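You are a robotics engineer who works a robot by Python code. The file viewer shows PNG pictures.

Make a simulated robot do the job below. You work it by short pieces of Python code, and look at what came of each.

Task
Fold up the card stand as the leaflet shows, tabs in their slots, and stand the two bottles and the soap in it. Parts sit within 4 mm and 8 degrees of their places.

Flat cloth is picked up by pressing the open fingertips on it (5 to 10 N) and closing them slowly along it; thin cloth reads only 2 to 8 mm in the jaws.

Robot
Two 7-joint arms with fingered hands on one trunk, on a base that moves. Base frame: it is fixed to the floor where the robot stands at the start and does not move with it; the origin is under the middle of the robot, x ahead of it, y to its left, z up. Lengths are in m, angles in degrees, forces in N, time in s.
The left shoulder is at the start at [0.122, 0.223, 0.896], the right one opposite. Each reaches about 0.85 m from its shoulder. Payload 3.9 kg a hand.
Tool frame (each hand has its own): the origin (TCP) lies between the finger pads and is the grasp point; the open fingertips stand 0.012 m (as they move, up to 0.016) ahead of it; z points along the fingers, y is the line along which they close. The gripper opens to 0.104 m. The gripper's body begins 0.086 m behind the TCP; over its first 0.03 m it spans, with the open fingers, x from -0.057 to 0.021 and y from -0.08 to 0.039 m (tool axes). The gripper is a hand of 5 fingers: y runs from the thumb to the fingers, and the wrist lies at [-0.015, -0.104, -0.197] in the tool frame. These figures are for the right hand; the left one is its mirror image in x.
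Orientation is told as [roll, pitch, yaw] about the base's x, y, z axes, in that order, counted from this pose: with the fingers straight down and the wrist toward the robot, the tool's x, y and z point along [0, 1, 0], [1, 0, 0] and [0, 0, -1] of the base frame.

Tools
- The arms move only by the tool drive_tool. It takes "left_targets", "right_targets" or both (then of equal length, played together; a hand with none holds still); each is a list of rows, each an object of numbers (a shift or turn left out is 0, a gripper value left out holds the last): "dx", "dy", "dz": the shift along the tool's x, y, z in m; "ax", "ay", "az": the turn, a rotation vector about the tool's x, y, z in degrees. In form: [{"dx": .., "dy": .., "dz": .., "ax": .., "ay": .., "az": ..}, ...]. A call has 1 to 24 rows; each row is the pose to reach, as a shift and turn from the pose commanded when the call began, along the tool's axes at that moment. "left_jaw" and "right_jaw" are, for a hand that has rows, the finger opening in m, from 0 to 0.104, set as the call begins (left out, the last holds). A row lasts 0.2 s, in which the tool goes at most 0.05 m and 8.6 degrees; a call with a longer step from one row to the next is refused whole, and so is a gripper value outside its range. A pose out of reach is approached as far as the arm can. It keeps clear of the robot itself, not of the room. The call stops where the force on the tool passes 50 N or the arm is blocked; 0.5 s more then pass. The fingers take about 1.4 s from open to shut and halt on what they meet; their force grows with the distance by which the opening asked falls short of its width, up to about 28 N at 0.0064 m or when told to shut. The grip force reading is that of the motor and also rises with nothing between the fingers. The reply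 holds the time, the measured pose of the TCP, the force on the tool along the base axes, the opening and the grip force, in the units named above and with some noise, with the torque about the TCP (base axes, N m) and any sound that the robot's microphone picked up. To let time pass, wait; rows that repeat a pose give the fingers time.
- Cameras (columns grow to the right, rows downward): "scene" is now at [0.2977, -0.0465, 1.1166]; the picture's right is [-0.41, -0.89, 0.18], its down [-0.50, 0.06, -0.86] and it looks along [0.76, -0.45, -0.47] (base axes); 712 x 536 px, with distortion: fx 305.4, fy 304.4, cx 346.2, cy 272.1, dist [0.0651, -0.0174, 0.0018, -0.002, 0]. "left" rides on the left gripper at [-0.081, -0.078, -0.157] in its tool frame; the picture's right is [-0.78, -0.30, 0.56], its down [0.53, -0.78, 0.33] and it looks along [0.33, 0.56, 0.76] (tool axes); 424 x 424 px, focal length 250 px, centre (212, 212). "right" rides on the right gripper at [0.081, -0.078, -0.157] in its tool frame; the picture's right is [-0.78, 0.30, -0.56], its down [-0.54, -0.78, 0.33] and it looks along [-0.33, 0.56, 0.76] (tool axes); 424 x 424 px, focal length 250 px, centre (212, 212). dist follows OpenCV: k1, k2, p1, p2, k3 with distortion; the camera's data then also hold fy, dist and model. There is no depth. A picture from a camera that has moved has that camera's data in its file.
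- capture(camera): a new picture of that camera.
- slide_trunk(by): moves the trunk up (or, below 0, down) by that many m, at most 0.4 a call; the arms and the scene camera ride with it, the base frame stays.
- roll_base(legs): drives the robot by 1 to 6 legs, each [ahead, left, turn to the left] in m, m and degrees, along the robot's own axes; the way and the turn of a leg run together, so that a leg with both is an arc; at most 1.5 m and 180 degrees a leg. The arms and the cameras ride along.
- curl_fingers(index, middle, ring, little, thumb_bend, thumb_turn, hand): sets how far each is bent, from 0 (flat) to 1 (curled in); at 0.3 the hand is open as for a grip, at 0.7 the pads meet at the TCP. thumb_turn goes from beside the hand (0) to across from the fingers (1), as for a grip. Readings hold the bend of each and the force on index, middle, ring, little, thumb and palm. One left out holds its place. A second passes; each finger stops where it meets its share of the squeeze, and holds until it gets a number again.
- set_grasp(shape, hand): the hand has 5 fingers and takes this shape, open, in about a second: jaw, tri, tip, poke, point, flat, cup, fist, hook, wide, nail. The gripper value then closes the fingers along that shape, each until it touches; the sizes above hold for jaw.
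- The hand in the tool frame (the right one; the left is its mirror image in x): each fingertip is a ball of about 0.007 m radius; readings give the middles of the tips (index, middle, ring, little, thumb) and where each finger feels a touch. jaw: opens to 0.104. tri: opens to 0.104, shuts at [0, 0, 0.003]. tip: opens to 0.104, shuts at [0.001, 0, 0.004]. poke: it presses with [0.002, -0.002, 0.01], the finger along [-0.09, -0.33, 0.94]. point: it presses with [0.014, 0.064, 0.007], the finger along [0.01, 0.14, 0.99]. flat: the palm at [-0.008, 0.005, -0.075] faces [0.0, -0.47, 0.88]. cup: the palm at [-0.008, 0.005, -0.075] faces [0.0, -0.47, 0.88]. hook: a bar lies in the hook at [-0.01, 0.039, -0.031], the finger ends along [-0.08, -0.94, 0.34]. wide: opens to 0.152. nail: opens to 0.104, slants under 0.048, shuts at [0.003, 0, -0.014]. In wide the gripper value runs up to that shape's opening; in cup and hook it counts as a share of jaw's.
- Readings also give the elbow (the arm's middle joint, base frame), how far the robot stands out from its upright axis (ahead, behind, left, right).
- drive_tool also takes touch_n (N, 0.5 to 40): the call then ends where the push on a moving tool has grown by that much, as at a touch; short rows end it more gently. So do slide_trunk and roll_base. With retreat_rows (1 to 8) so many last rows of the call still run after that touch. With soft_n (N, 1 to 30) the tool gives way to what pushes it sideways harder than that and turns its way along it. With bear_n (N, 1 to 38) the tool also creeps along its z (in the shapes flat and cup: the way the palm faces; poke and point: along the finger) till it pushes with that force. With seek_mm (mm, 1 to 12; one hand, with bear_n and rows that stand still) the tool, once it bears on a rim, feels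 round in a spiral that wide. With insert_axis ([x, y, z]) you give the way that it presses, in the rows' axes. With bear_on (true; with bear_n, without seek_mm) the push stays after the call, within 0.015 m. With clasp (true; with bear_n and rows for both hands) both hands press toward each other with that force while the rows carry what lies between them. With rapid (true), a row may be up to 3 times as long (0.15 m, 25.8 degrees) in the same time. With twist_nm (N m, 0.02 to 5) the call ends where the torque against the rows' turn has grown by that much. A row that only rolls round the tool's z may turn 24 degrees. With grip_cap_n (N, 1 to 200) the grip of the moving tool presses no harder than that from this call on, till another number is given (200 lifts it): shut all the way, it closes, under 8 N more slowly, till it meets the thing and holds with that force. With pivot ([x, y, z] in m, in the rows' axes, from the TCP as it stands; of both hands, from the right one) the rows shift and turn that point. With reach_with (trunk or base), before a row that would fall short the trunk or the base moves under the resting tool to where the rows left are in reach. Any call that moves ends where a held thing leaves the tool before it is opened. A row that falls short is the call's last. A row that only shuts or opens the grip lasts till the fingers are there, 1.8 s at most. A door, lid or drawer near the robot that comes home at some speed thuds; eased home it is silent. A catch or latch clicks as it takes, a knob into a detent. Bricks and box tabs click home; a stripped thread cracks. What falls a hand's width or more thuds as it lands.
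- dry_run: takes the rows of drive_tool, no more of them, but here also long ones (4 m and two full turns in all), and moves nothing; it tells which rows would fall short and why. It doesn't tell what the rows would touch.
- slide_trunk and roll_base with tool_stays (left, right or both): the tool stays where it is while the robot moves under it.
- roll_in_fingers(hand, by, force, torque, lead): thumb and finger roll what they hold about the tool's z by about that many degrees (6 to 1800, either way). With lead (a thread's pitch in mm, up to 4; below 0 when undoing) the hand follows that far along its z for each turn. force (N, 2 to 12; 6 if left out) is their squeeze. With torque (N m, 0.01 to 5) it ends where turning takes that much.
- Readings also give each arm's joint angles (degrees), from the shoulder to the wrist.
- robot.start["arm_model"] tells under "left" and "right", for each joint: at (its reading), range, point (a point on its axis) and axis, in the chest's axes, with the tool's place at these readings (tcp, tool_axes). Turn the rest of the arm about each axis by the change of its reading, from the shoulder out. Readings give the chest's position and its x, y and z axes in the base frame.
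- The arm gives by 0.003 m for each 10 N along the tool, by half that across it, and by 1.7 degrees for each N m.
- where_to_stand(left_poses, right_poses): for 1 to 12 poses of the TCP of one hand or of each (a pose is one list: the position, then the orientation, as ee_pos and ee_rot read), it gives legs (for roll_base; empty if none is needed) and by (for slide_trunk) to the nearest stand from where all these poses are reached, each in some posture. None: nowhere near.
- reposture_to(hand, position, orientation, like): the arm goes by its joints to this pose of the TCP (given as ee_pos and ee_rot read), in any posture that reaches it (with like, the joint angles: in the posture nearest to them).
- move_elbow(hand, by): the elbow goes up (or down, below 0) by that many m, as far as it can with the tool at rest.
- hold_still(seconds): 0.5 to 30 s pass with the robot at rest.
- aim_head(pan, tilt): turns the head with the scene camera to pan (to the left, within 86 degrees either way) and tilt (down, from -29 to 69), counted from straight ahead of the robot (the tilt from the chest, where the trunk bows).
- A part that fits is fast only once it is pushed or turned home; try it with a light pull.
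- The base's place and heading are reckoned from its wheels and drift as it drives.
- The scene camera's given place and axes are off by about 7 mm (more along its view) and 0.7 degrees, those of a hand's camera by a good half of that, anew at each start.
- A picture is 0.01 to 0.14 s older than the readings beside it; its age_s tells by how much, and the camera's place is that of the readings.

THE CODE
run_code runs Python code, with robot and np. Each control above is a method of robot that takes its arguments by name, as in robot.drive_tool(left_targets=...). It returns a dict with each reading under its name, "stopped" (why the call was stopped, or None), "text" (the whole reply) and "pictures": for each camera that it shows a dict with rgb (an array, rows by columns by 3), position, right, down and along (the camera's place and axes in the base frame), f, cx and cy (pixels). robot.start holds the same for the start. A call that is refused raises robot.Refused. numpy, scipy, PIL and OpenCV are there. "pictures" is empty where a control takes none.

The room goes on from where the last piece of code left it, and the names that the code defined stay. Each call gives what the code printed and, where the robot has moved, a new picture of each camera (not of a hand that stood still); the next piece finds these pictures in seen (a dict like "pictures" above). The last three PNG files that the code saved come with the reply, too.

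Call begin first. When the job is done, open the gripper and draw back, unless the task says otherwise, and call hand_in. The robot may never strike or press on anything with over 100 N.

Request:
begin()

```text
The code runs in /workdir/runs/start0.
clock: 0.0
left_ee_pos: [0.5325, 0.1147, 1.0294]
left_ee_rot: [0.2, 0.1, 0.0]
left_wrist_force: [0.7, -0.3, 0.5]
left_wrist_torque: [0.02, -0.03, -0.02]
left_grip_width: 0.1035
left_finger_force: 0.2
left_shape: jaw
left_bend: [0.3, 0.3, 0.3, 0.3, 0.3, 0.97]
left_finger forces: [0.1, 0.2, 0.1, 0.1, 0.0, 0.1]
left_fingertips: [[-0.0058, 0.0578, 0.0032], [0.0113, 0.0587, 0.0044], [0.0282, 0.0594, -0.0003], [0.0434, 0.057, -0.0183], [0.0001, -0.0595, 0.0024]]
left_joint angles: [139.9, 28.2, -59.9, 94.2, 81.6, -115.3, 61.7]
left_elbow: [0.3829, 0.3625, 1.0359]
right_ee_pos: [0.376, -0.3452, 1.0264]
right_ee_rot: [0.1, 0.0, 0.0]
right_wrist_force: [0.4, -0.7, 0.0]
right_wrist_torque: [0.01, -0.01, -0.03]
right_grip_width: 0.1035
right_finger_force: 0.1
right_shape: jaw
right_bend: [0.3, 0.3, 0.3, 0.3, 0.3, 0.97]
right_finger forces: [0.1, 0.0, 0.0, 0.0, 0.1, 0.0]
right_fingertips: [[0.0059, 0.0587, 0.0023], [-0.0108, 0.0594, 0.0046], [-0.0285, 0.0594, -0.0001], [-0.0439, 0.0576, -0.0189], [-0.0001, -0.059, 0.0024]]
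right_joint angles: [168.8, 73.3, -77.4, 112.3, -72.4, 115.3, -136.5]
right_elbow: [0.183, -0.5316, 0.9905]
trunk travel left (down, up): [-0.05, 0.341]
robot x, y, heading: [-0.0001, -0.0009, 0.1]
stands out: [0.609, 0.457, 0.439, 0.602]
chest position: [0.088, -0.0001, 0.9107]
chest axes: [[0.9162, 0.0005, -0.4008], [0.0, 1.0, 0.0011], [0.4008, -0.001, 0.9162]]
head pan, tilt: [-26.7, 7.4]
at 0 s; pictures: scene, right, left
```

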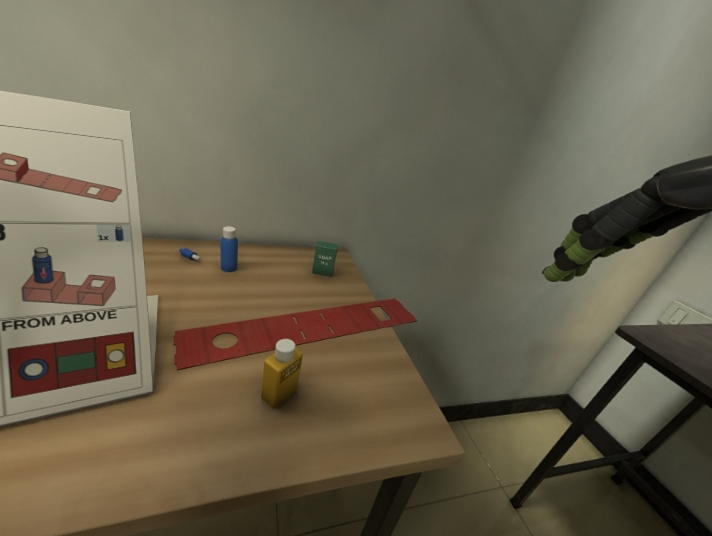

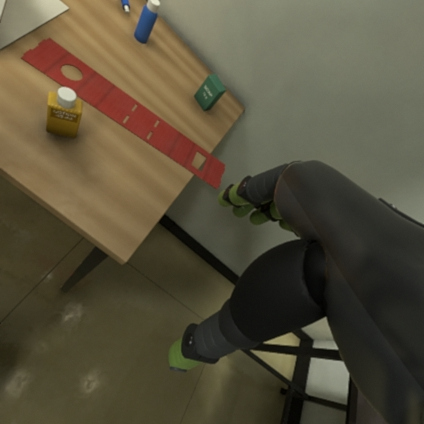

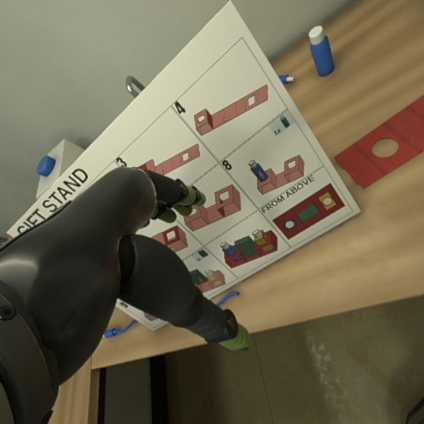

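```python
print(robot.start.keys())
for k,v in robot.start.items():
    if k not in ('pictures','text'): print(k, v)
for k,p in robot.start['pictures'].items():
    print(k, {a:b for a,b in p.items() if a!='rgb'})
r=robot.aim_head(pan=15,tilt=10)
print(r['text'])
```

```text
dict_keys(['stopped', 'text', 'clock', 'left_ee_pos', 'left_ee_rot', 'left_wrist_force', 'left_wrist_torque', 'left_grip_width', 'left_finger_force', 'left_shape', 'left_bend', 'left_finger forces', 'left_fingertips', 'left_joint angles', 'left_elbow', 'right_ee_pos', 'right_ee_rot', 'right_wrist_force', 'right_wrist_torque', 'right_grip_width', 'right_finger_force', 'right_shape', 'right_bend', 'right_finger forces', 'right_fingertips', 'right_joint angles', 'right_elbow', 'trunk travel left (down, up)', 'robot x, y, heading', 'stands out', 'chest position', 'chest axes', 'head pan, tilt', 'pictures', 'arm_model'])
stopped None
clock 0.0
left_ee_pos [0.5325, 0.1147, 1.0294]
left_ee_rot [0.2, 0.1, 0.0]
left_wrist_force [0.7, -0.3, 0.5]
left_wrist_torque [0.02, -0.03, -0.02]
left_grip_width 0.1035
left_finger_force 0.2
left_shape jaw
left_bend [0.3, 0.3, 0.3, 0.3, 0.3, 0.97]
left_finger forces [0.1, 0.2, 0.1, 0.1, 0.0, 0.1]
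left_fingertips [[-0.0058, 0.0578, 0.0032], [0.0113, 0.0587, 0.0044], [0.0282, 0.0594, -0.0003], [0.0434, 0.057, -0.0183], [0.0001, -0.0595, 0.0024]]
left_joint angles [139.9, 28.2, -59.9, 94.2, 81.6, -115.3, 61.7]
left_elbow [0.3829, 0.3625, 1.0359]
right_ee_pos [0.376, -0.3452, 1.0264]
right_ee_rot [0.1, 0.0, 0.0]
right_wrist_force [0.4, -0.7, 0.0]
right_wrist_torque [0.01, -0.01, -0.03]
right_grip_width 0.1035
right_finger_force 0.1
right_shape jaw
right_bend [0.3, 0.3, 0.3, 0.3, 0.3, 0.97]
right_finger forces [0.1, 0.0, 0.0, 0.0, 0.1, 0.0]
right_fingertips [[0.0059, 0.0587, 0.0023], [-0.0108, 0.0594, 0.0046], [-0.0285, 0.0594, -0.0001], [-0.0439, 0.0576, -0.0189], [-0.0001, -0.059, 0.0024]]
right_joint angles [168.8, 73.3, -77.4, 112.3, -72.4, 115.3, -136.5]
right_elbow [0.183, -0.5316, 0.9905]
trunk travel left (down, up) [-0.05, 0.341]
robot x, y, heading [-0.0001, -0.0009, 0.1]
stands out [0.609, 0.457, 0.439, 0.602]
chest position [0.088, -0.0001, 0.9107]
chest axes [[0.9162, 0.0005, -0.4008], [0.0, 1.0, 0.0011], [0.4008, -0.001, 0.9162]]
head pan, tilt [-26.7, 7.4]
arm_model {'left': {'at': [139.91, 28.17, -59.93, 94.25, 81.63, -115.32, 61.7], 'range': [[-66.0, 170.0], [-23.0, 147.0], [-147.0, 147.0], [2.0, 144.0], [-164.0, 164.0], [-115.0, 115.0], [-172.0, 172.0]], 'point': [[0.0374, 0.1546, -0.0003], [0.0375, 0.2241, -0.0003], [0.0931, 0.2705, 0.066], [0.2205, 0.3636, 0.2337], [0.2157, 0.295, 0.3046], [0.182, 0.1315, 0.4246], [0.23, 0.1314, 0.3977]], 'axis': [[-0.0005, -1.0, 0.001], [-0.7668, 0.001, 0.6419], [-0.5661, -0.4725, -0.6755], [0.8152, -0.4425, -0.3737], [0.164, 0.7951, -0.5839], [-0.4309, -0.4748, -0.7674], [-0.8723, 0.0011, 0.489]], 'slides': [False, False, False, False, False, False, False], 'tcp': [0.357, 0.1162, 0.2861], 'tool_axes': [[0.0005, 1.0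, -0.0012], [0.9155, 0.0, 0.4023], [0.4023, -0.0013, -0.9155]]}, 'right': {'at': [168.81, 73.33, -77.42, 112.32, -72.43, 115.35, -136.45], 'range': [[-66.0, 170.0], [-23.0, 147.0], [-147.0, 147.0], [2.0, 144.0], [-164.0, 164.0], [-115.0, 115.0], [-172.0, 172.0]], 'point': [[0.0373, -0.1525, 0.0], [0.0373, -0.222, 0.0001], [0.0426, -0.3161, 0.0279], [0.0544, -0.5301, 0.1119], [0.05, -0.4854, 0.1999], [0.0392, -0.3571, 0.3602], [0.0871, -0.3572, 0.3333]], 'axis': [[-0.0005, -1.0, 0.001], [0.9815, -0.0007, -0.1913], [0.0545, -0.9577, 0.2826], [-0.9979, -0.0621, -0.0181], [-0.0529, 0.6237, 0.7799], [-0.3366, 0.7241, -0.6019], [0.8723, -0.001, -0.489]], 'slides': [False, False, False, False, False, False, False], 'tcp': [0.2141, -0.3424, 0.2217], 'tool_axes': [[0.0004, 1.0, -0.0013], [0.9155, 0.0002, 0.4023], [0.4023, -0.0014, -0.9155]]}}
scene {'position': array([ 0.2977, -0.0465,  1.1166]), 'right': array([-0.412 , -0.8934,  0.1792]), 'down': array([-0.5022,  0.0585, -0.8628]), 'along': array([ 0.7603, -0.4454, -0.4728]), 'f': 305.4, 'cx': 346.2, 'cy': 272.1, 'fy': 304.4, 'dist': array([ 0.0651, -0.0174,  0.0018, -0.002 ,  0.    ]), 'model': 'radial', 'age_s': 0.017}
right {'position': array([ 0.297 , -0.263 ,  1.1837]), 'right': array([ 0.2974, -0.7772,  0.5546]), 'down': array([-0.7773, -0.5344, -0.3319]), 'along': array([ 0.5544, -0.3323, -0.763 ]), 'f': 250.4, 'cx': 212.0, 'cy': 212.0, 'age_s': 0.029}
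left {'position': array([0.4564, 0.033 , 1.1854]), 'right': array([-0.2961, -0.7764, -0.5564]), 'down': array([-0.7783,  0.5338, -0.3306]), 'along': array([ 0.5537,  0.3351, -0.7623]), 'f': 250.4, 'cx': 212.0, 'cy': 212.0, 'age_s': 0.041}
clock: 1.5
left_ee_pos: [0.5325, 0.1147, 1.0292]
left_ee_rot: [0.2, 0.1, 0.0]
left_wrist_force: [-0.3, -1.2, 0.0]
left_wrist_torque: [0.03, -0.02, 0.0]
left_grip_width: 0.1035
left_finger_force: 0.1
left_shape: jaw
left_bend: [0.3, 0.3, 0.3, 0.3, 0.3, 0.97]
left_finger forces: [0.0, 0.1, 0.0, 0.1, 0.0, 0.0]
left_fingertips: [[-0.0058, 0.0578, 0.0032], [0.0113, 0.0587, 0.0044], [0.0282, 0.0594, -0.0003], [0.0434, 0.057, -0.0183], [0.0001, -0.0595, 0.0024]]
left_joint angles: [139.9, 28.1, -59.9, 94.2, 81.6, -115.4, 61.7]
left_elbow: [0.3829, 0.3625, 1.0359]
right_ee_pos: [0.376, -0.3452, 1.0264]
right_ee_rot: [0.1, 0.0, 0.0]
right_wrist_force: [-0.1, 0.0, 0.2]
right_wrist_torque: [-0.02, 0.01, 0.0]
right_grip_width: 0.1035
right_finger_force: 0.0
right_shape: jaw
right_bend: [0.3, 0.3, 0.3, 0.3, 0.3, 0.97]
right_finger forces: [0.0, 0.0, 0.0, 0.0, 0.0, 0.0]
right_fingertips: [[0.0059, 0.0587, 0.0023], [-0.0108, 0.0594, 0.0046], [-0.0285, 0.0594, -0.0001], [-0.0439, 0.0576, -0.0189], [-0.0001, -0.059, 0.0024]]
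right_joint angles: [168.8, 73.3, -77.4, 112.3, -72.4, 115.4, -136.4]
right_elbow: [0.183, -0.5316, 0.9905]
trunk travel left (down, up): [-0.05, 0.341]
robot x, y, heading: [-0.0001, -0.0009, 0.1]
stands out: [0.609, 0.457, 0.438, 0.602]
chest position: [0.088, -0.0001, 0.9107]
chest axes: [[0.9162, 0.0005, -0.4008], [0.0, 1.0, 0.0011], [0.4008, -0.001, 0.9162]]
head pan, tilt: [14.9, 10.0]
at 1 s; pictures: scene
```

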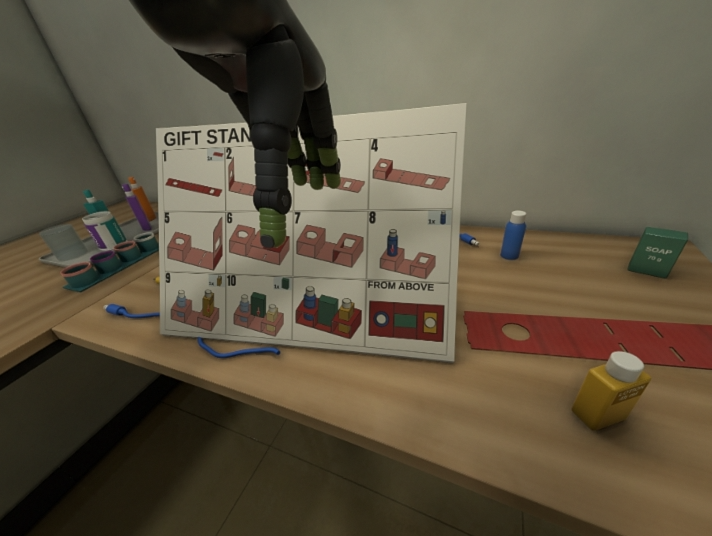

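```python
import numpy as np, cv2, time
from PIL import Image
from scipy.spatial.transform import Rotation as Rot
np.set_printoptions(precision=4,suppress=True,linewidth=150)
R0=np.array([[0,1,0],[1,0,0],[0,0,-1.]]).T
S={'last':robot.start}
def rpy2R(r): return Rot.from_euler('xyz',r,degrees=True).as_matrix()@R0
def R2rpy(R): return Rot.from_matrix(R@R0.T).as_euler('xyz',degrees=True)
def upd(r):
    if 'left_ee_pos' in r or 'right_ee_pos' in r:
        S['last']={**S['last'],**r}
    return r
def pose(h):
    r=S['last']; return np.array(r[h+'_ee_pos']), rpy2R(r[h+'_ee_rot'])
CMD={h:pose(h) for h in ('left','right')}
def brief(r,hands=('left','right')):
    print('t',r.get('clock'),'stopped:',r.get('stopped'))
    for h in hands:
        if h+'_ee_pos' in r:
            print(' ',h,r[h+'_ee_pos'],r[h+'_ee_rot'],'F',r[h+'_wrist_force'],'w',r[h+'_grip_width'],'ff',r[h+'_finger forces'])
    keys=set(k for k in r.keys())
    for l in r['text'].split('\n'):
        if l.split(':')[0] not in keys or 'sound' in l: print('  |',l)
def rows_for(p0,Ra,wps,step=0.04,astep=8):
    rows=[];pp,Rp=p0,Ra
    for p,R in wps:
        p=np.array(p,float)
        rv=Rot.from_matrix(Rp.T@R).as_rotvec()
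        n=max(1,int(np.ceil(max(np.linalg.norm(p-pp)/step,np.degrees(np.linalg.norm(rv))/astep))))
        for i in range(1,n+1):
            pi=pp+(p-pp)*i/n; Ri=Rp@Rot.from_rotvec(rv*i/n).as_matrix()
            rows.append((pi,Ri))
        pp,Rp=p,R
    return rows
def torow(p0,Ra,p,R):
    d=Ra.T@(p-p0); a=np.degrees(Rot.from_matrix(Ra.T@R).as_rotvec())
    return dict(dx=float(d[0]),dy=float(d[1]),dz=float(d[2]),ax=float(a[0]),ay=float(a[1]),az=float(a[2]))
def save(img,name,scale=1,box=None):
    im=Image.fromarray(img)
    if box: im=im.crop(box)
    if scale!=1: im=im.resize((int(im.width*scale),int(im.height*scale)),Image.BICUBIC)
    im.save(name)
def unproj(c,u,v):
    x=np.array([[[u,v]]],float)
    K=np.array([[c['f'],0,c['cx']],[0,c.get('fy',c['f']),c['cy']],[0,0,1]])
    n=cv2.undistortPoints(x,K,np.array(c['dist']) if 'dist' in c else None)[0,0]
    d=np.array(c['right'])*n[0]+np.array(c['down'])*n[1]+np.array(c['along'])
    return np.array(c['position']),d/np.linalg.norm(d)
def onz(c,u,v,z):
    o,d=unproj(c,u,v); return o+d*(z-o[2])/d[2]
def proj(c,P):
    P=np.atleast_2d(np.array(P,float))-np.array(c['position'])
    X=np.stack([P@c['right'],P@c['down'],P@c['along']],1)
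    K=np.array([[c['f'],0,c['cx']],[0,c.get('fy',c['f']),c['cy']],[0,0,1]])
    uv,_=cv2.projectPoints(X,np.zeros(3),np.zeros(3),K,np.array(c['dist']) if 'dist' in c else None)
    return uv[:,0]
def tri(obs):
    A=np.zeros((3,3));b=np.zeros(3);L=[]
    for c,u,v in obs:
        o,d=unproj(c,u,v);M=np.eye(3)-np.outer(d,d);A+=M;b+=M@o;L.append((o,M))
    P=np.linalg.solve(A,b)
    return P,[round(float(np.linalg.norm(M@(P-o))),4) for o,M in L]
P0=robot.start['pictures']
P1=r['pictures']
print(tri([(P0['scene'],229,229),(P0['right'],153,3),(P0['left'],317,32)]))
print('hole',tri([(P0['scene'],225,341),(P0['right'],71,72),(P0['left'],385,148),(P1['scene'],515,331)]))
print('sq',tri([(P0['scene'],380,314),(P0['right'],199,161)]))
print('corner',tri([(P0['scene'],464,454),(P0['right'],124,263)]))
p,R=pose('left')
rows=rows_for(p,R,[(np.array([0.42,0.33,1.05]),R)])
print(robot.dry_run(left_targets=[torow(p,R,*x) for x in rows])['text'])
```

```text
(array([ 0.8554, -0.1153,  0.8797]), [0.0039, 0.0014, 0.0026])
Traceback (most recent call last):
  File "code2", line 67, in <module>
    print('hole',tri([(P0['scene'],225,341),(P0['right'],71,72),(P0['left'],385,148),(P1['scene'],515,331)]))
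                                                                                      ~~^^^^^^^^^
KeyError: 'scene'
at 1 s; pictures: none, as the robot has not moved
```

```python
P1=seen
print(P1.keys())
print('hole',tri([(P0['scene'],225,341),(P0['right'],71,72),(P0['left'],385,148)]))
print('sq',tri([(P0['scene'],380,314),(P0['right'],199,161)]))
print('corner',tri([(P0['scene'],464,454),(P0['right'],124,263)]))
print('leaflet top R',tri([(P0['scene'],131,111),(P0['left'],232,2)]))
print('leaflet bot R',tri([(P0['scene'],153,392),(P0['left'],360,212)]))
p,R=pose('left')
rows=rows_for(p,R,[(np.array([0.42,0.33,1.05]),R)])
print(robot.dry_run(left_targets=[torow(p,R,*x) for x in rows])['text'])
```

```text
dict_keys(['scene', 'right', 'left'])
hole (array([ 0.6554, -0.0868,  0.7953]), [0.0044, 0.0003, 0.0044])
sq (array([ 0.6847, -0.3657,  0.7775]), [0.0025, 0.0025])
corner (array([ 0.4154, -0.3303,  0.7723]), [0.0014, 0.0014])
leaflet top R (array([ 0.719 , -0.0051,  1.0673]), [0.0009, 0.0009])
leaflet bot R (array([ 0.5893, -0.007 ,  0.7963]), [0.0045, 0.0045])
every row is in reach
left fingertips at the last pose, as now bent (base frame): [[0.477, 0.324, 1.046], [0.478, 0.341, 1.045], [0.479, 0.358, 1.049], [0.476, 0.373, 1.068], [0.36, 0.33, 1.047]]
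at 1 s; pictures: scene
```

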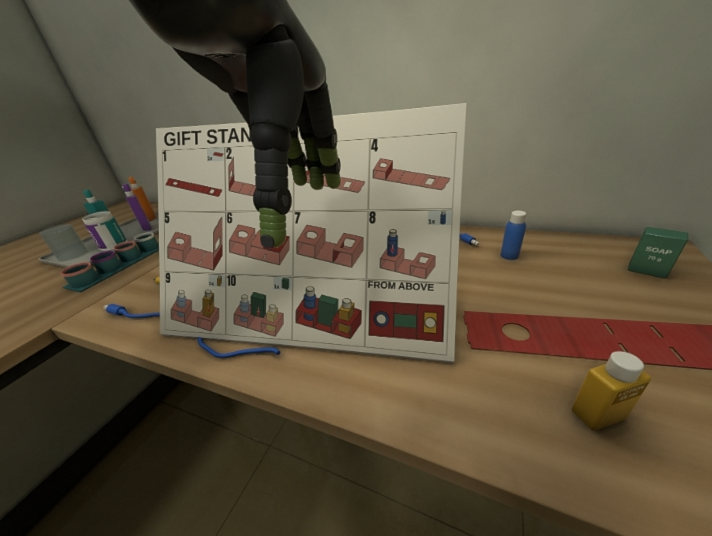

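```python
def move(h,wps,step=0.04,astep=8,jaw=None,quiet=False,hold=0,usecmd=False,**kw):
    # wps: list of (pos,R) absolute
    p0,Ra=CMD[h] if usecmd else pose(h)
    rows=rows_for(p0,Ra,wps,step,astep)
    rows+= [rows[-1]]*hold
    while rows:
        ch,rows=rows[:24],rows[24:]
        a={h+'_targets':[torow(p0,Ra,*x) for x in ch]}
        if jaw is not None: a[h+'_jaw']=jaw
        r=upd(robot.drive_tool(**a,**kw))
        p0,Ra=ch[-1]
        CMD[h]=ch[-1]
        if r['stopped']:
            CMD[h]=pose(h);break
    if not quiet: brief(r,(h,))
    return r
def dry(h,wps):
    p0,Ra=pose(h)
    r=robot.dry_run(**{h+'_targets':[torow(p0,Ra,np.array(p,float),R) for p,R in wps]})
    return r['text']
def cap(c):
    r=robot.capture(camera=c); upd(r); return r['pictures'][c]
p,R=pose('left')
r=move('left',[([0.42,0.33,1.05],R)])
c=cap('scene'); save(c['rgb'],'a.png',3,(150,90,480,370))
```

```text
t 3.5 stopped: None
  left [0.4224, 0.3316, 1.048] [0.1, 0.1, 0.0] F [0.2, -0.3, -0.4] w 0.1035 ff [0.1, 0.0, 0.1, 0.1, 0.0, 0.0]
at 3 s; pictures: scene, left, a.png
```

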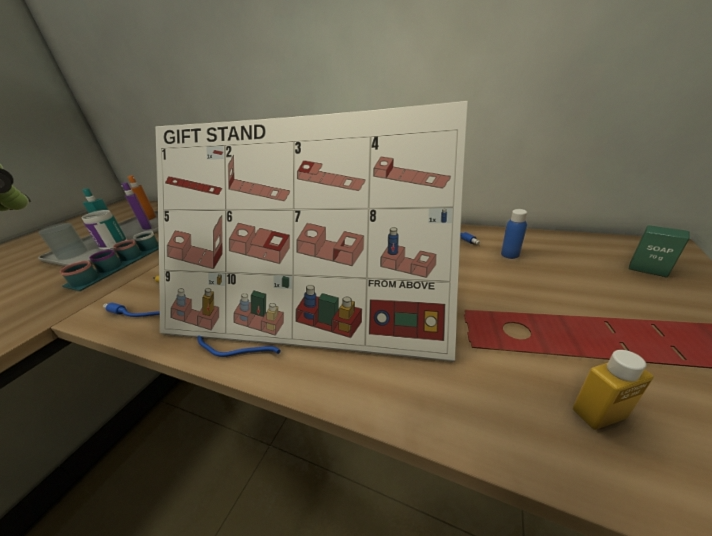

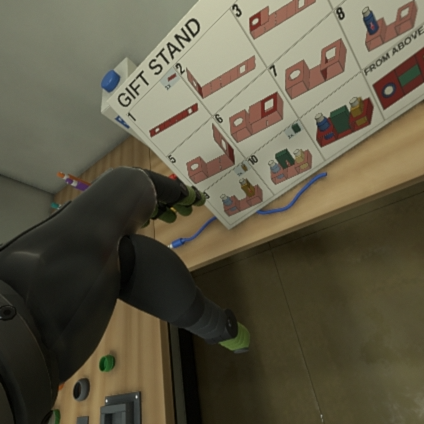

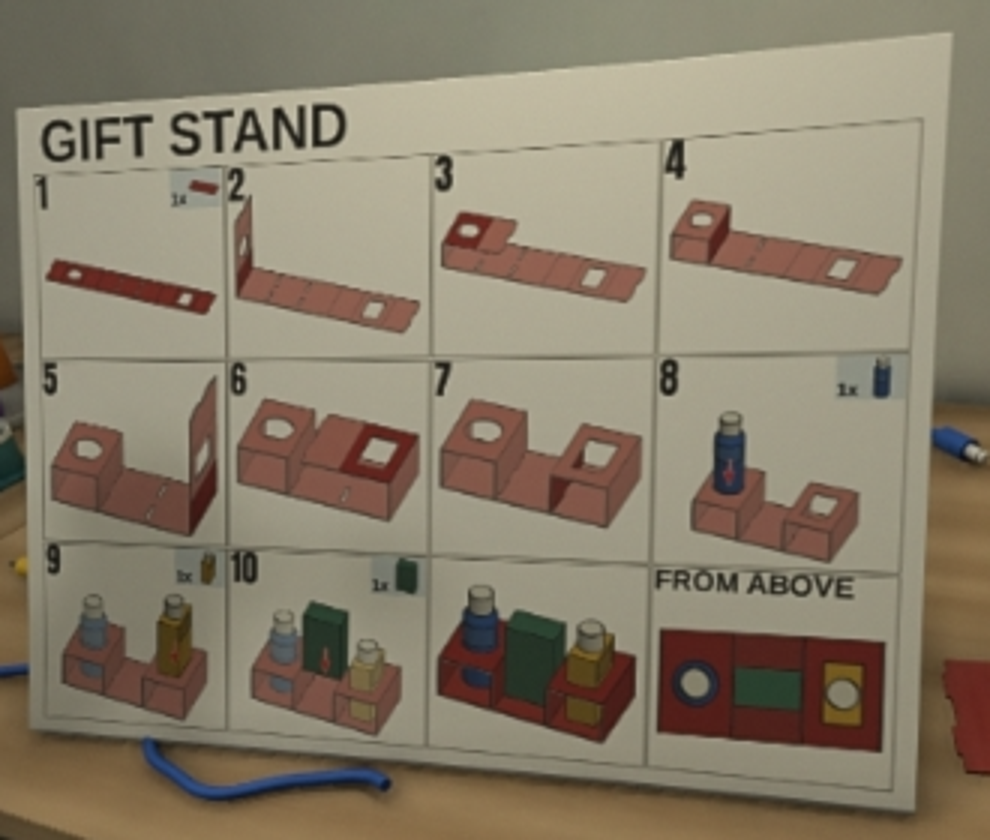

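```python
r=upd(robot.aim_head(pan=-20,tilt=18))
c=cap('scene'); A1=c
save(c['rgb'],'a.png',3,(170,130,520,340))
print({a:b for a,b in c.items() if a!='rgb'})
```

```text
{'position': array([ 0.2952, -0.0346,  1.096 ]), 'right': array([-0.3125, -0.94  ,  0.1372]), 'down': array([-0.6472,  0.105 , -0.755 ]), 'along': array([ 0.6953, -0.3247, -0.6412]), 'f': 305.4, 'cx': 346.2, 'cy': 272.1, 'fy': 304.4, 'dist': array([ 0.0651, -0.0174,  0.0018, -0.002 ,  0.    ]), 'model': 'radial', 'age_s': 0.042}
at 5 s; pictures: scene, a.png
```

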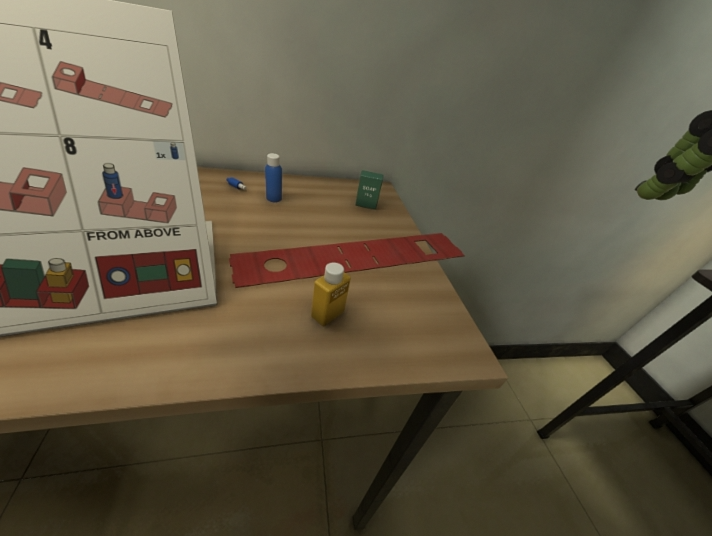

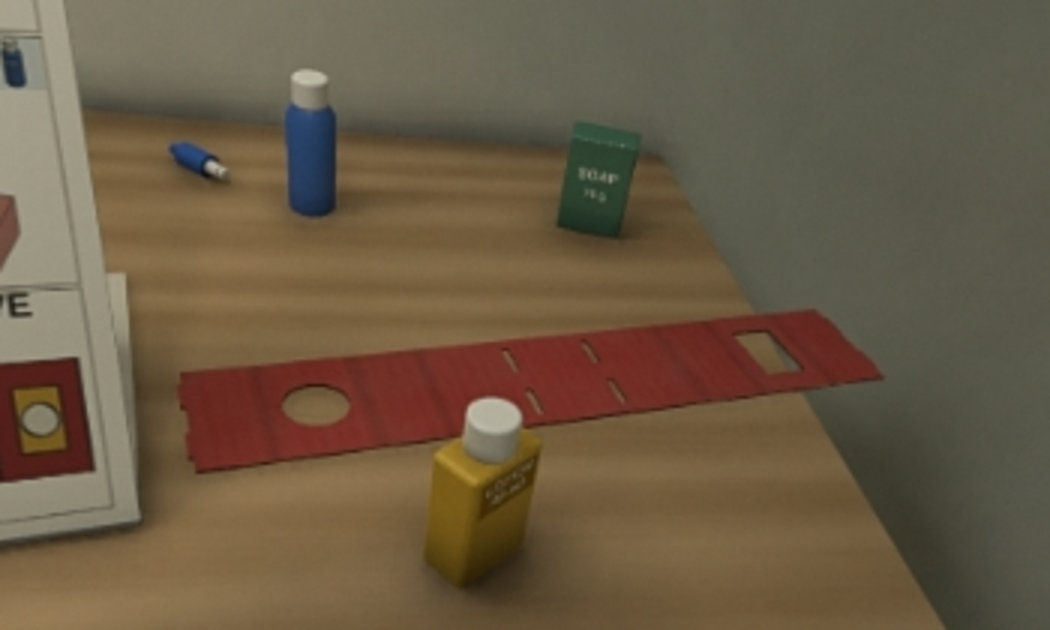

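```python
def ortho(c,z,xr,yr,res=0.0005,grid=0.02,name=None):
    xs=np.arange(xr[1],xr[0],-res); ys=np.arange(yr[1],yr[0],-res)
    X,Y=np.meshgrid(xs,ys,indexing='ij')
    P=np.stack([X.ravel(),Y.ravel(),np.full(X.size,z)],1)
    uv=fproj(c,P).astype(np.float32)
    im=cv2.remap(c['rgb'],uv[:,0].reshape(X.shape),uv[:,1].reshape(X.shape),cv2.INTER_CUBIC).copy()
    if grid:
        for x in np.arange(np.ceil(xr[0]/grid)*grid,xr[1],grid):
            i=int(round((xr[1]-x)/res)); cv2.line(im,(0,i),(8,i),(255,255,0),1); cv2.putText(im,'%.2f'%x,(10,i+4),0,0.35,(255,255,0),1)
            for y in np.arange(np.ceil(yr[0]/grid)*grid,yr[1],grid):
                j=int(round((yr[1]-y)/res)); cv2.circle(im,(j,i),1,(0,255,255),-1)
        for y in np.arange(np.ceil(yr[0]/grid)*grid,yr[1],grid):
            j=int(round((yr[1]-y)/res)); cv2.line(im,(j,0),(j,8),(255,255,0),1); cv2.putText(im,'%.2f'%y,(j-16,20),0,0.33,(255,255,0),1)
    if name: Image.fromarray(im).save(name)
    return im
def fproj(c,P):
    P=np.atleast_2d(np.array(P,float))-np.array(c['position'])
    Z=np.maximum(P@c['along'],1e-3); x=P@c['right']/Z; y=P@c['down']/Z
    if 'dist' in c:
        k1,k2,p1,p2,k3=c['dist']; r2=np.minimum(x*x+y*y,3.5); f=1+k1*r2+k2*r2*r2
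        x,y=x*f+2*p1*x*y+p2*(r2+2*x*x), y*f+p1*(r2+2*y*y)+2*p2*x*y
    return np.stack([x*c['f']+c['cx'],y*c.get('fy',c['f'])+c['cy']],1)
ortho(A1,0.778,(0.35,1.0),(-0.5,0.1),0.0007,0.05,'a.png')
Rd=rpy2R([0,0,0])
print(dry('right',[([0.50,-0.36,0.98],Rd),([0.60,-0.36,0.93],Rd)]))
r=move('right',[([0.50,-0.36,0.98],Rd),([0.60,-0.36,0.93],Rd)])
```

```text
every row is in reach
right fingertips at the last pose, as now bent (base frame): [[0.657, -0.354, 0.927], [0.658, -0.371, 0.926], [0.658, -0.388, 0.93], [0.656, -0.403, 0.949], [0.54, -0.36, 0.928]]
t 7.4 stopped: None
  right [0.5986, -0.3601, 0.9304] [0.1, 0.0, 0.0] F [-0.4, -0.3, 0.6] w 0.1039 ff [0.0, 0.1, 0.0, 0.0, 0.1, 0.0]
at 7 s; pictures: scene, right, a.png
```

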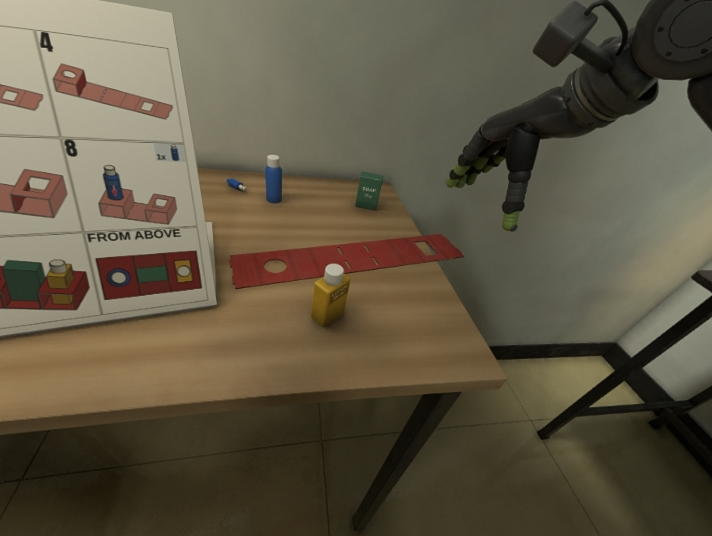

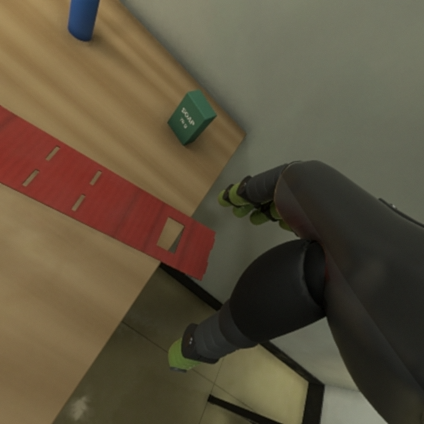

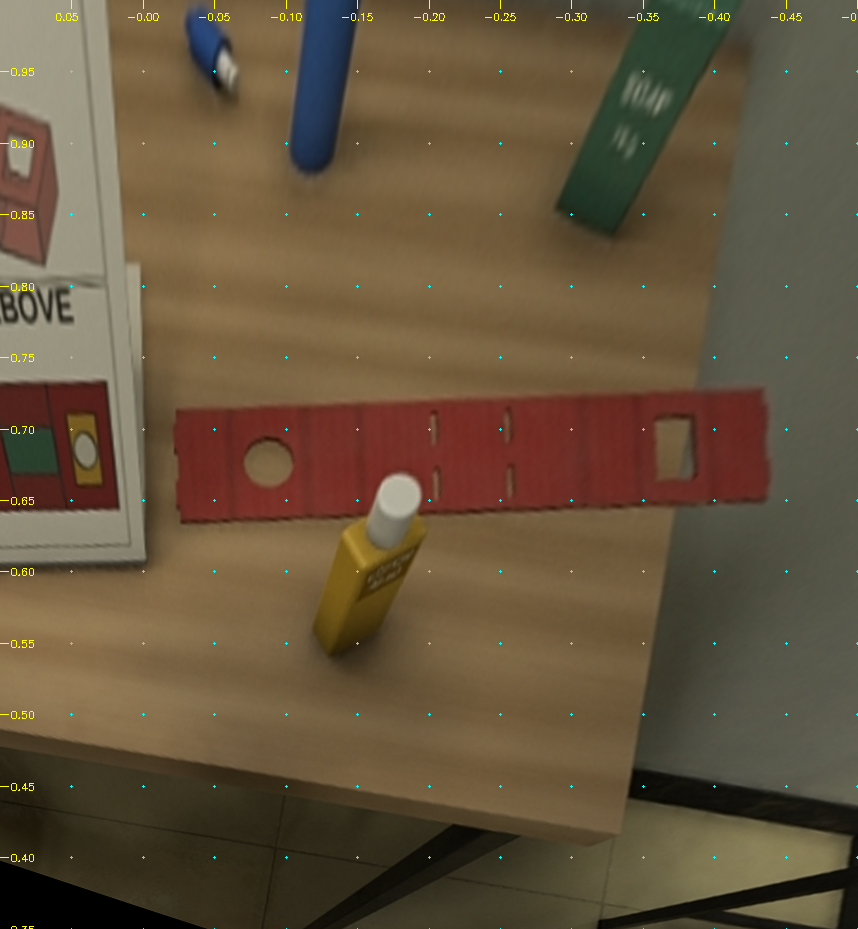

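```python
B1=seen['right']
r=move('right',[([0.68,-0.40,0.85],Rd)],hold=2)
B2=cap('right'); save(B2['rgb'],'a.png',2.5)
ortho(B2,0.778,(0.60,0.78),(-0.48,-0.16),0.0003,0.02,'b.png')
```

```text
t 8.9 stopped: None
  right [0.6814, -0.4003, 0.85] [0.0, 0.0, 0.0] F [0.0, -0.3, -0.1] w 0.1039 ff [0.1, 0.1, 0.0, 0.1, 0.0, 0.1]
at 9 s; pictures: scene, right, a.png, b.png
```

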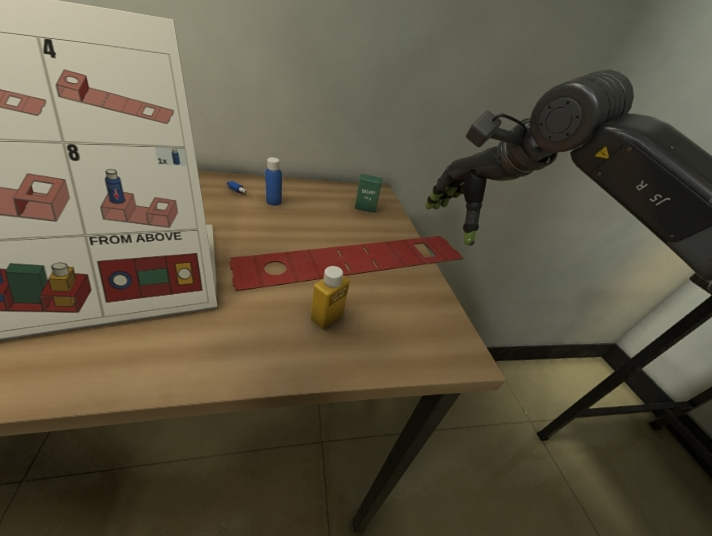

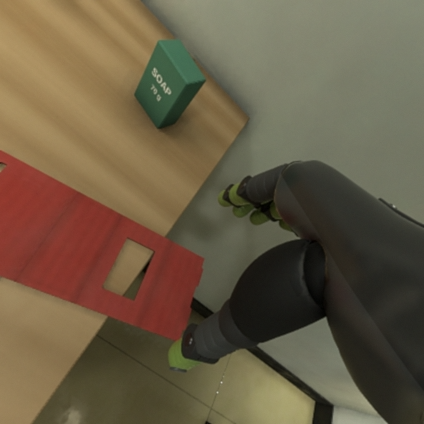

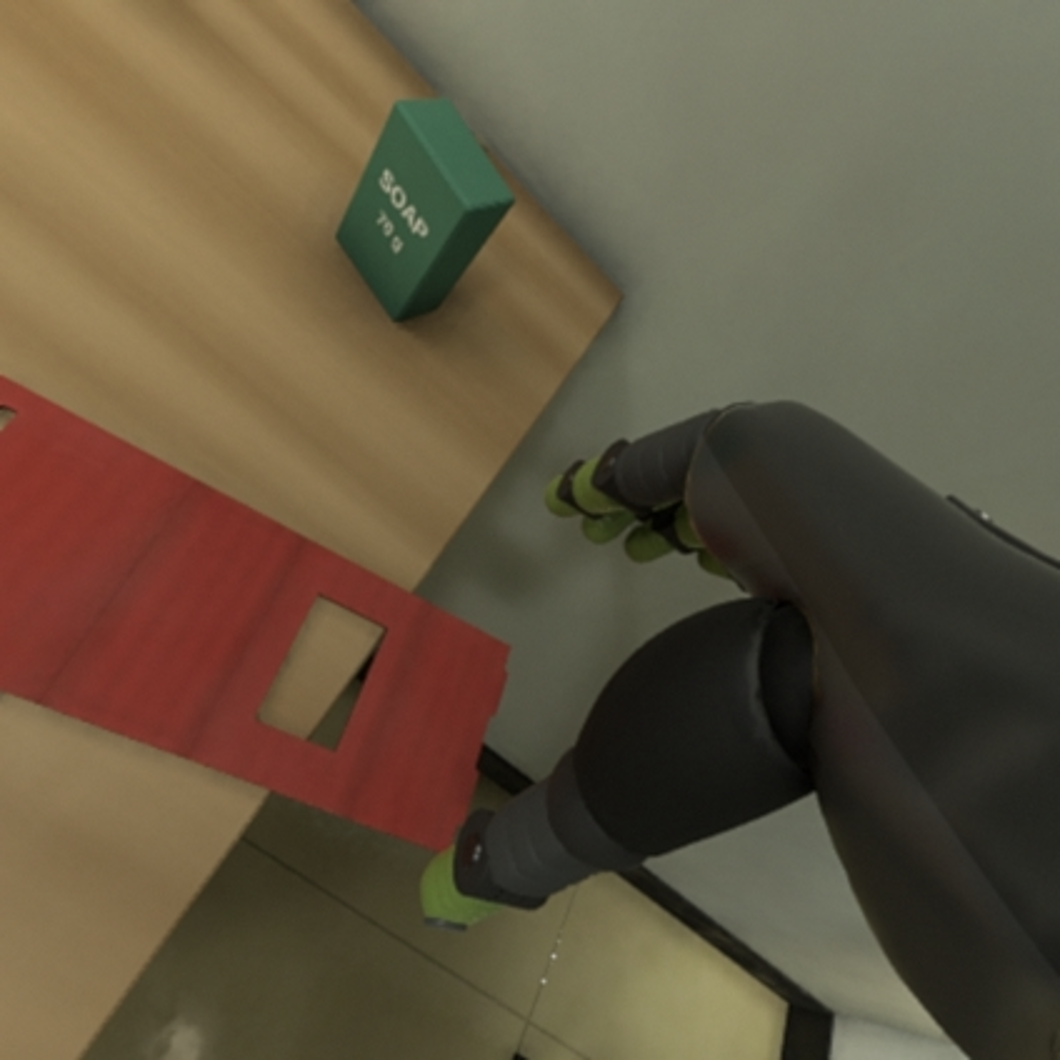

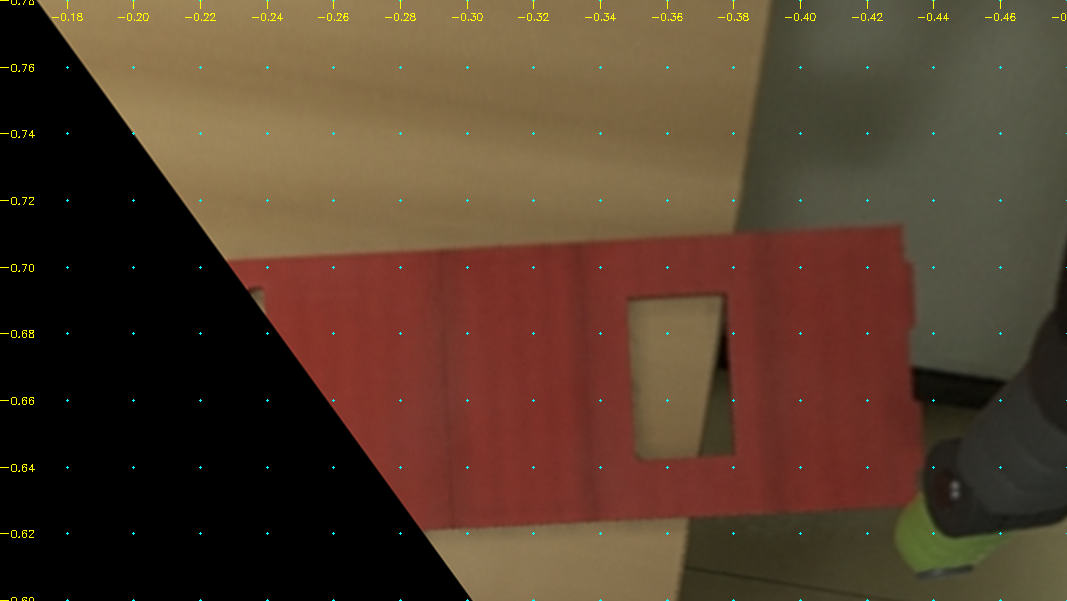

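```python
r=move('right',[([0.55,-0.30,0.87],Rd)],hold=1)
r=upd(robot.set_grasp(shape='poke',hand='right')); print(r['right_fingertips'],r['right_bend'])
B3=cap('right'); 
r=move('right',[([0.55,-0.28,0.83],Rd)])
r=move('right',[([0.55,-0.28,0.77],Rd)],step=0.003,touch_n=2)
print(r['text'])
```

```text
t 10.2 stopped: None
  right [0.5472, -0.2994, 0.8708] [0.0, -0.2, -0.1] F [-0.8, -0.3, 0.8] w 0.1039 ff [0.0, 0.0, 0.0, 0.0, 0.1, 0.0]
[[0.0012, 0.002, 0.0038], [-0.0085, -0.0033, -0.0422], [-0.0251, -0.0079, -0.0492], [-0.0376, -0.0083, -0.0566], [0.0131, 0.0001, -0.0373]] [0.7, 0.9, 0.91, 0.93, 1.0, 0.91]
t 12.8 stopped: None
  right [0.5515, -0.28, 0.8289] [0.0, 0.0, 0.1] F [0.3, 0.6, -0.2] w 0.0001 ff [0.1, 0.1, 0.1, 0.0, 0.1, 0.0]
t 15.0 stopped: stopped in row 9 (right hand): the force on the tool changed by as much as was asked; the commanded pose now lies on the row's line, as far along as the tool got
  right [0.551, -0.2789, 0.8101] [0.1, 0.0, 0.1] F [-0.7, 0.4, 2.3] w 0.0001 ff [1.6, 0.0, 0.1, 0.0, 0.0, 0.1]
clock: 15.0
left_ee_pos: [0.4198, 0.3315, 1.0478]
left_ee_rot: [0.1, 0.1, 0.0]
left_wrist_force: [0.8, -0.7, -0.1]
left_wrist_torque: [-0.07, 0.01, 0.01]
left_grip_width: 0.1035
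left_finger_force: 0.0
left_shape: jaw
left_bend: [0.3, 0.3, 0.3, 0.3, 0.3, 0.97]
left_finger forces: [0.0, 0.0, 0.0, 0.0, 0.0, 0.0]
left_fingertips: [[-0.0058, 0.0578, 0.0032], [0.0113, 0.0587, 0.0044], [0.0282, 0.0594, -0.0003], [0.0434, 0.057, -0.0183], [0.0001, -0.0595, 0.0024]]
left_joint angles: [159.3, 65.9, -71.2, 105.0, 101.4, -115.1, 42.2]
left_elbow: [0.2209, 0.5123, 1.0118]
right_ee_pos: [0.551, -0.2789, 0.8101]
right_ee_rot: [0.1, 0.0, 0.1]
right_wrist_force: [-0.7, 0.4, 2.3]
right_wrist_torque: [0.01, 0.01, -0.02]
right_grip_width: 0.0001
right_finger_force: 0.1
right_shape: poke
right_bend: [0.71, 0.93, 0.95, 0.96, 1.0, 1.0]
right_finger forces: [1.6, 0.0, 0.1, 0.0, 0.0, 0.1]
right_fingertips: [[0.0018, -0.0004, 0.0029], [-0.0087, -0.0027, -0.0467], [-0.0244, -0.0075, -0.0552], [-0.0365, -0.0091, -0.0613], [0.0067, -0.0034, -0.0408]]
right_touch: [[0.0048, 0.0033, 0.01], -, -, -, -]
right_joint angles: [126.8, 68.3, -83.9, 120.2, -105.3, 80.8, -127.4]
right_elbow: [0.2555, -0.5197, 0.9335]
right joints allow a turn about the tool's z of: [290.0, -30.0]
trunk travel left (down, up): [-0.052, 0.339]
robot x, y, heading: [-0.0001, -0.0009, 0.1]
stands out: [0.593, 0.457, 0.587, 0.589]
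chest position: [0.0854, 0.0004, 0.9143]
chest axes: [[0.9184, -0.0001, -0.3955], [0.0, 1.0, -0.0003], [0.3955, 0.0003, 0.9184]]
head pan, tilt: [-20.0, 17.9]
stopped in row 9 (right hand): the force on the tool changed by as much as was asked; the commanded pose now lies on the row's line, as far along as the tool got
at 15 s; pictures: scene, right
```

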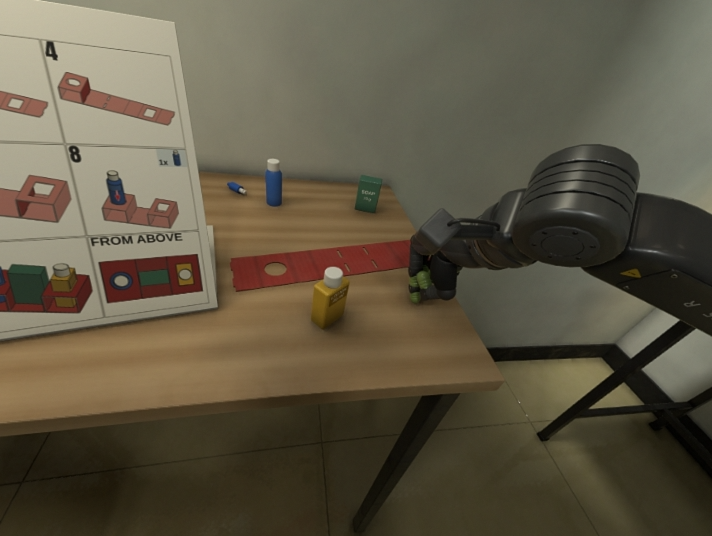

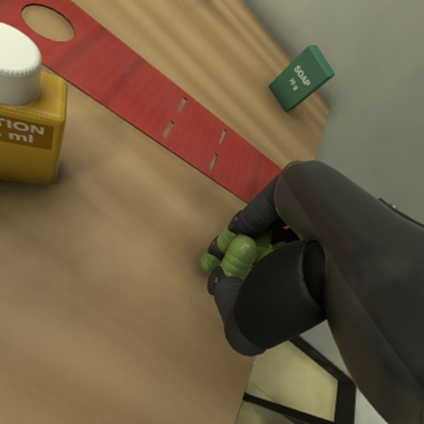

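```python
ZT=0.800
B4=seen['right']; A2=seen['scene']
r=move('right',[([0.55,-0.28,0.90],Rd)])
B5=cap('right')
r=move('right',[([0.66,-0.27,0.90],Rd),([0.68,-0.26,0.84],Rd)],hold=2)
B6=cap('right'); A3=cap('scene')
ims=[ortho(c,ZT+0.001,(0.58,0.74),(-0.44,0.0),0.0004,0.02) for c in (A1,B2,B4,B6)]
Image.fromarray(np.vstack(ims)).save('a.png')
save(B6['rgb'],'b.png',2.5)
```

```text
t 16.1 stopped: None
  right [0.5511, -0.28, 0.9003] [-0.5, 0.3, 0.0] F [0.3, -0.7, 1.5] w 0.0001 ff [0.1, 0.0, 0.0, 0.0, 0.1, 0.0]
t 17.7 stopped: None
  right [0.6805, -0.2608, 0.8393] [0.1, -0.1, 0.0] F [0.0, -0.7, 0.3] w 0.0001 ff [0.1, 0.0, 0.0, 0.0, 0.0, 0.1]
at 18 s; pictures: scene, right, a.png, b.png
```

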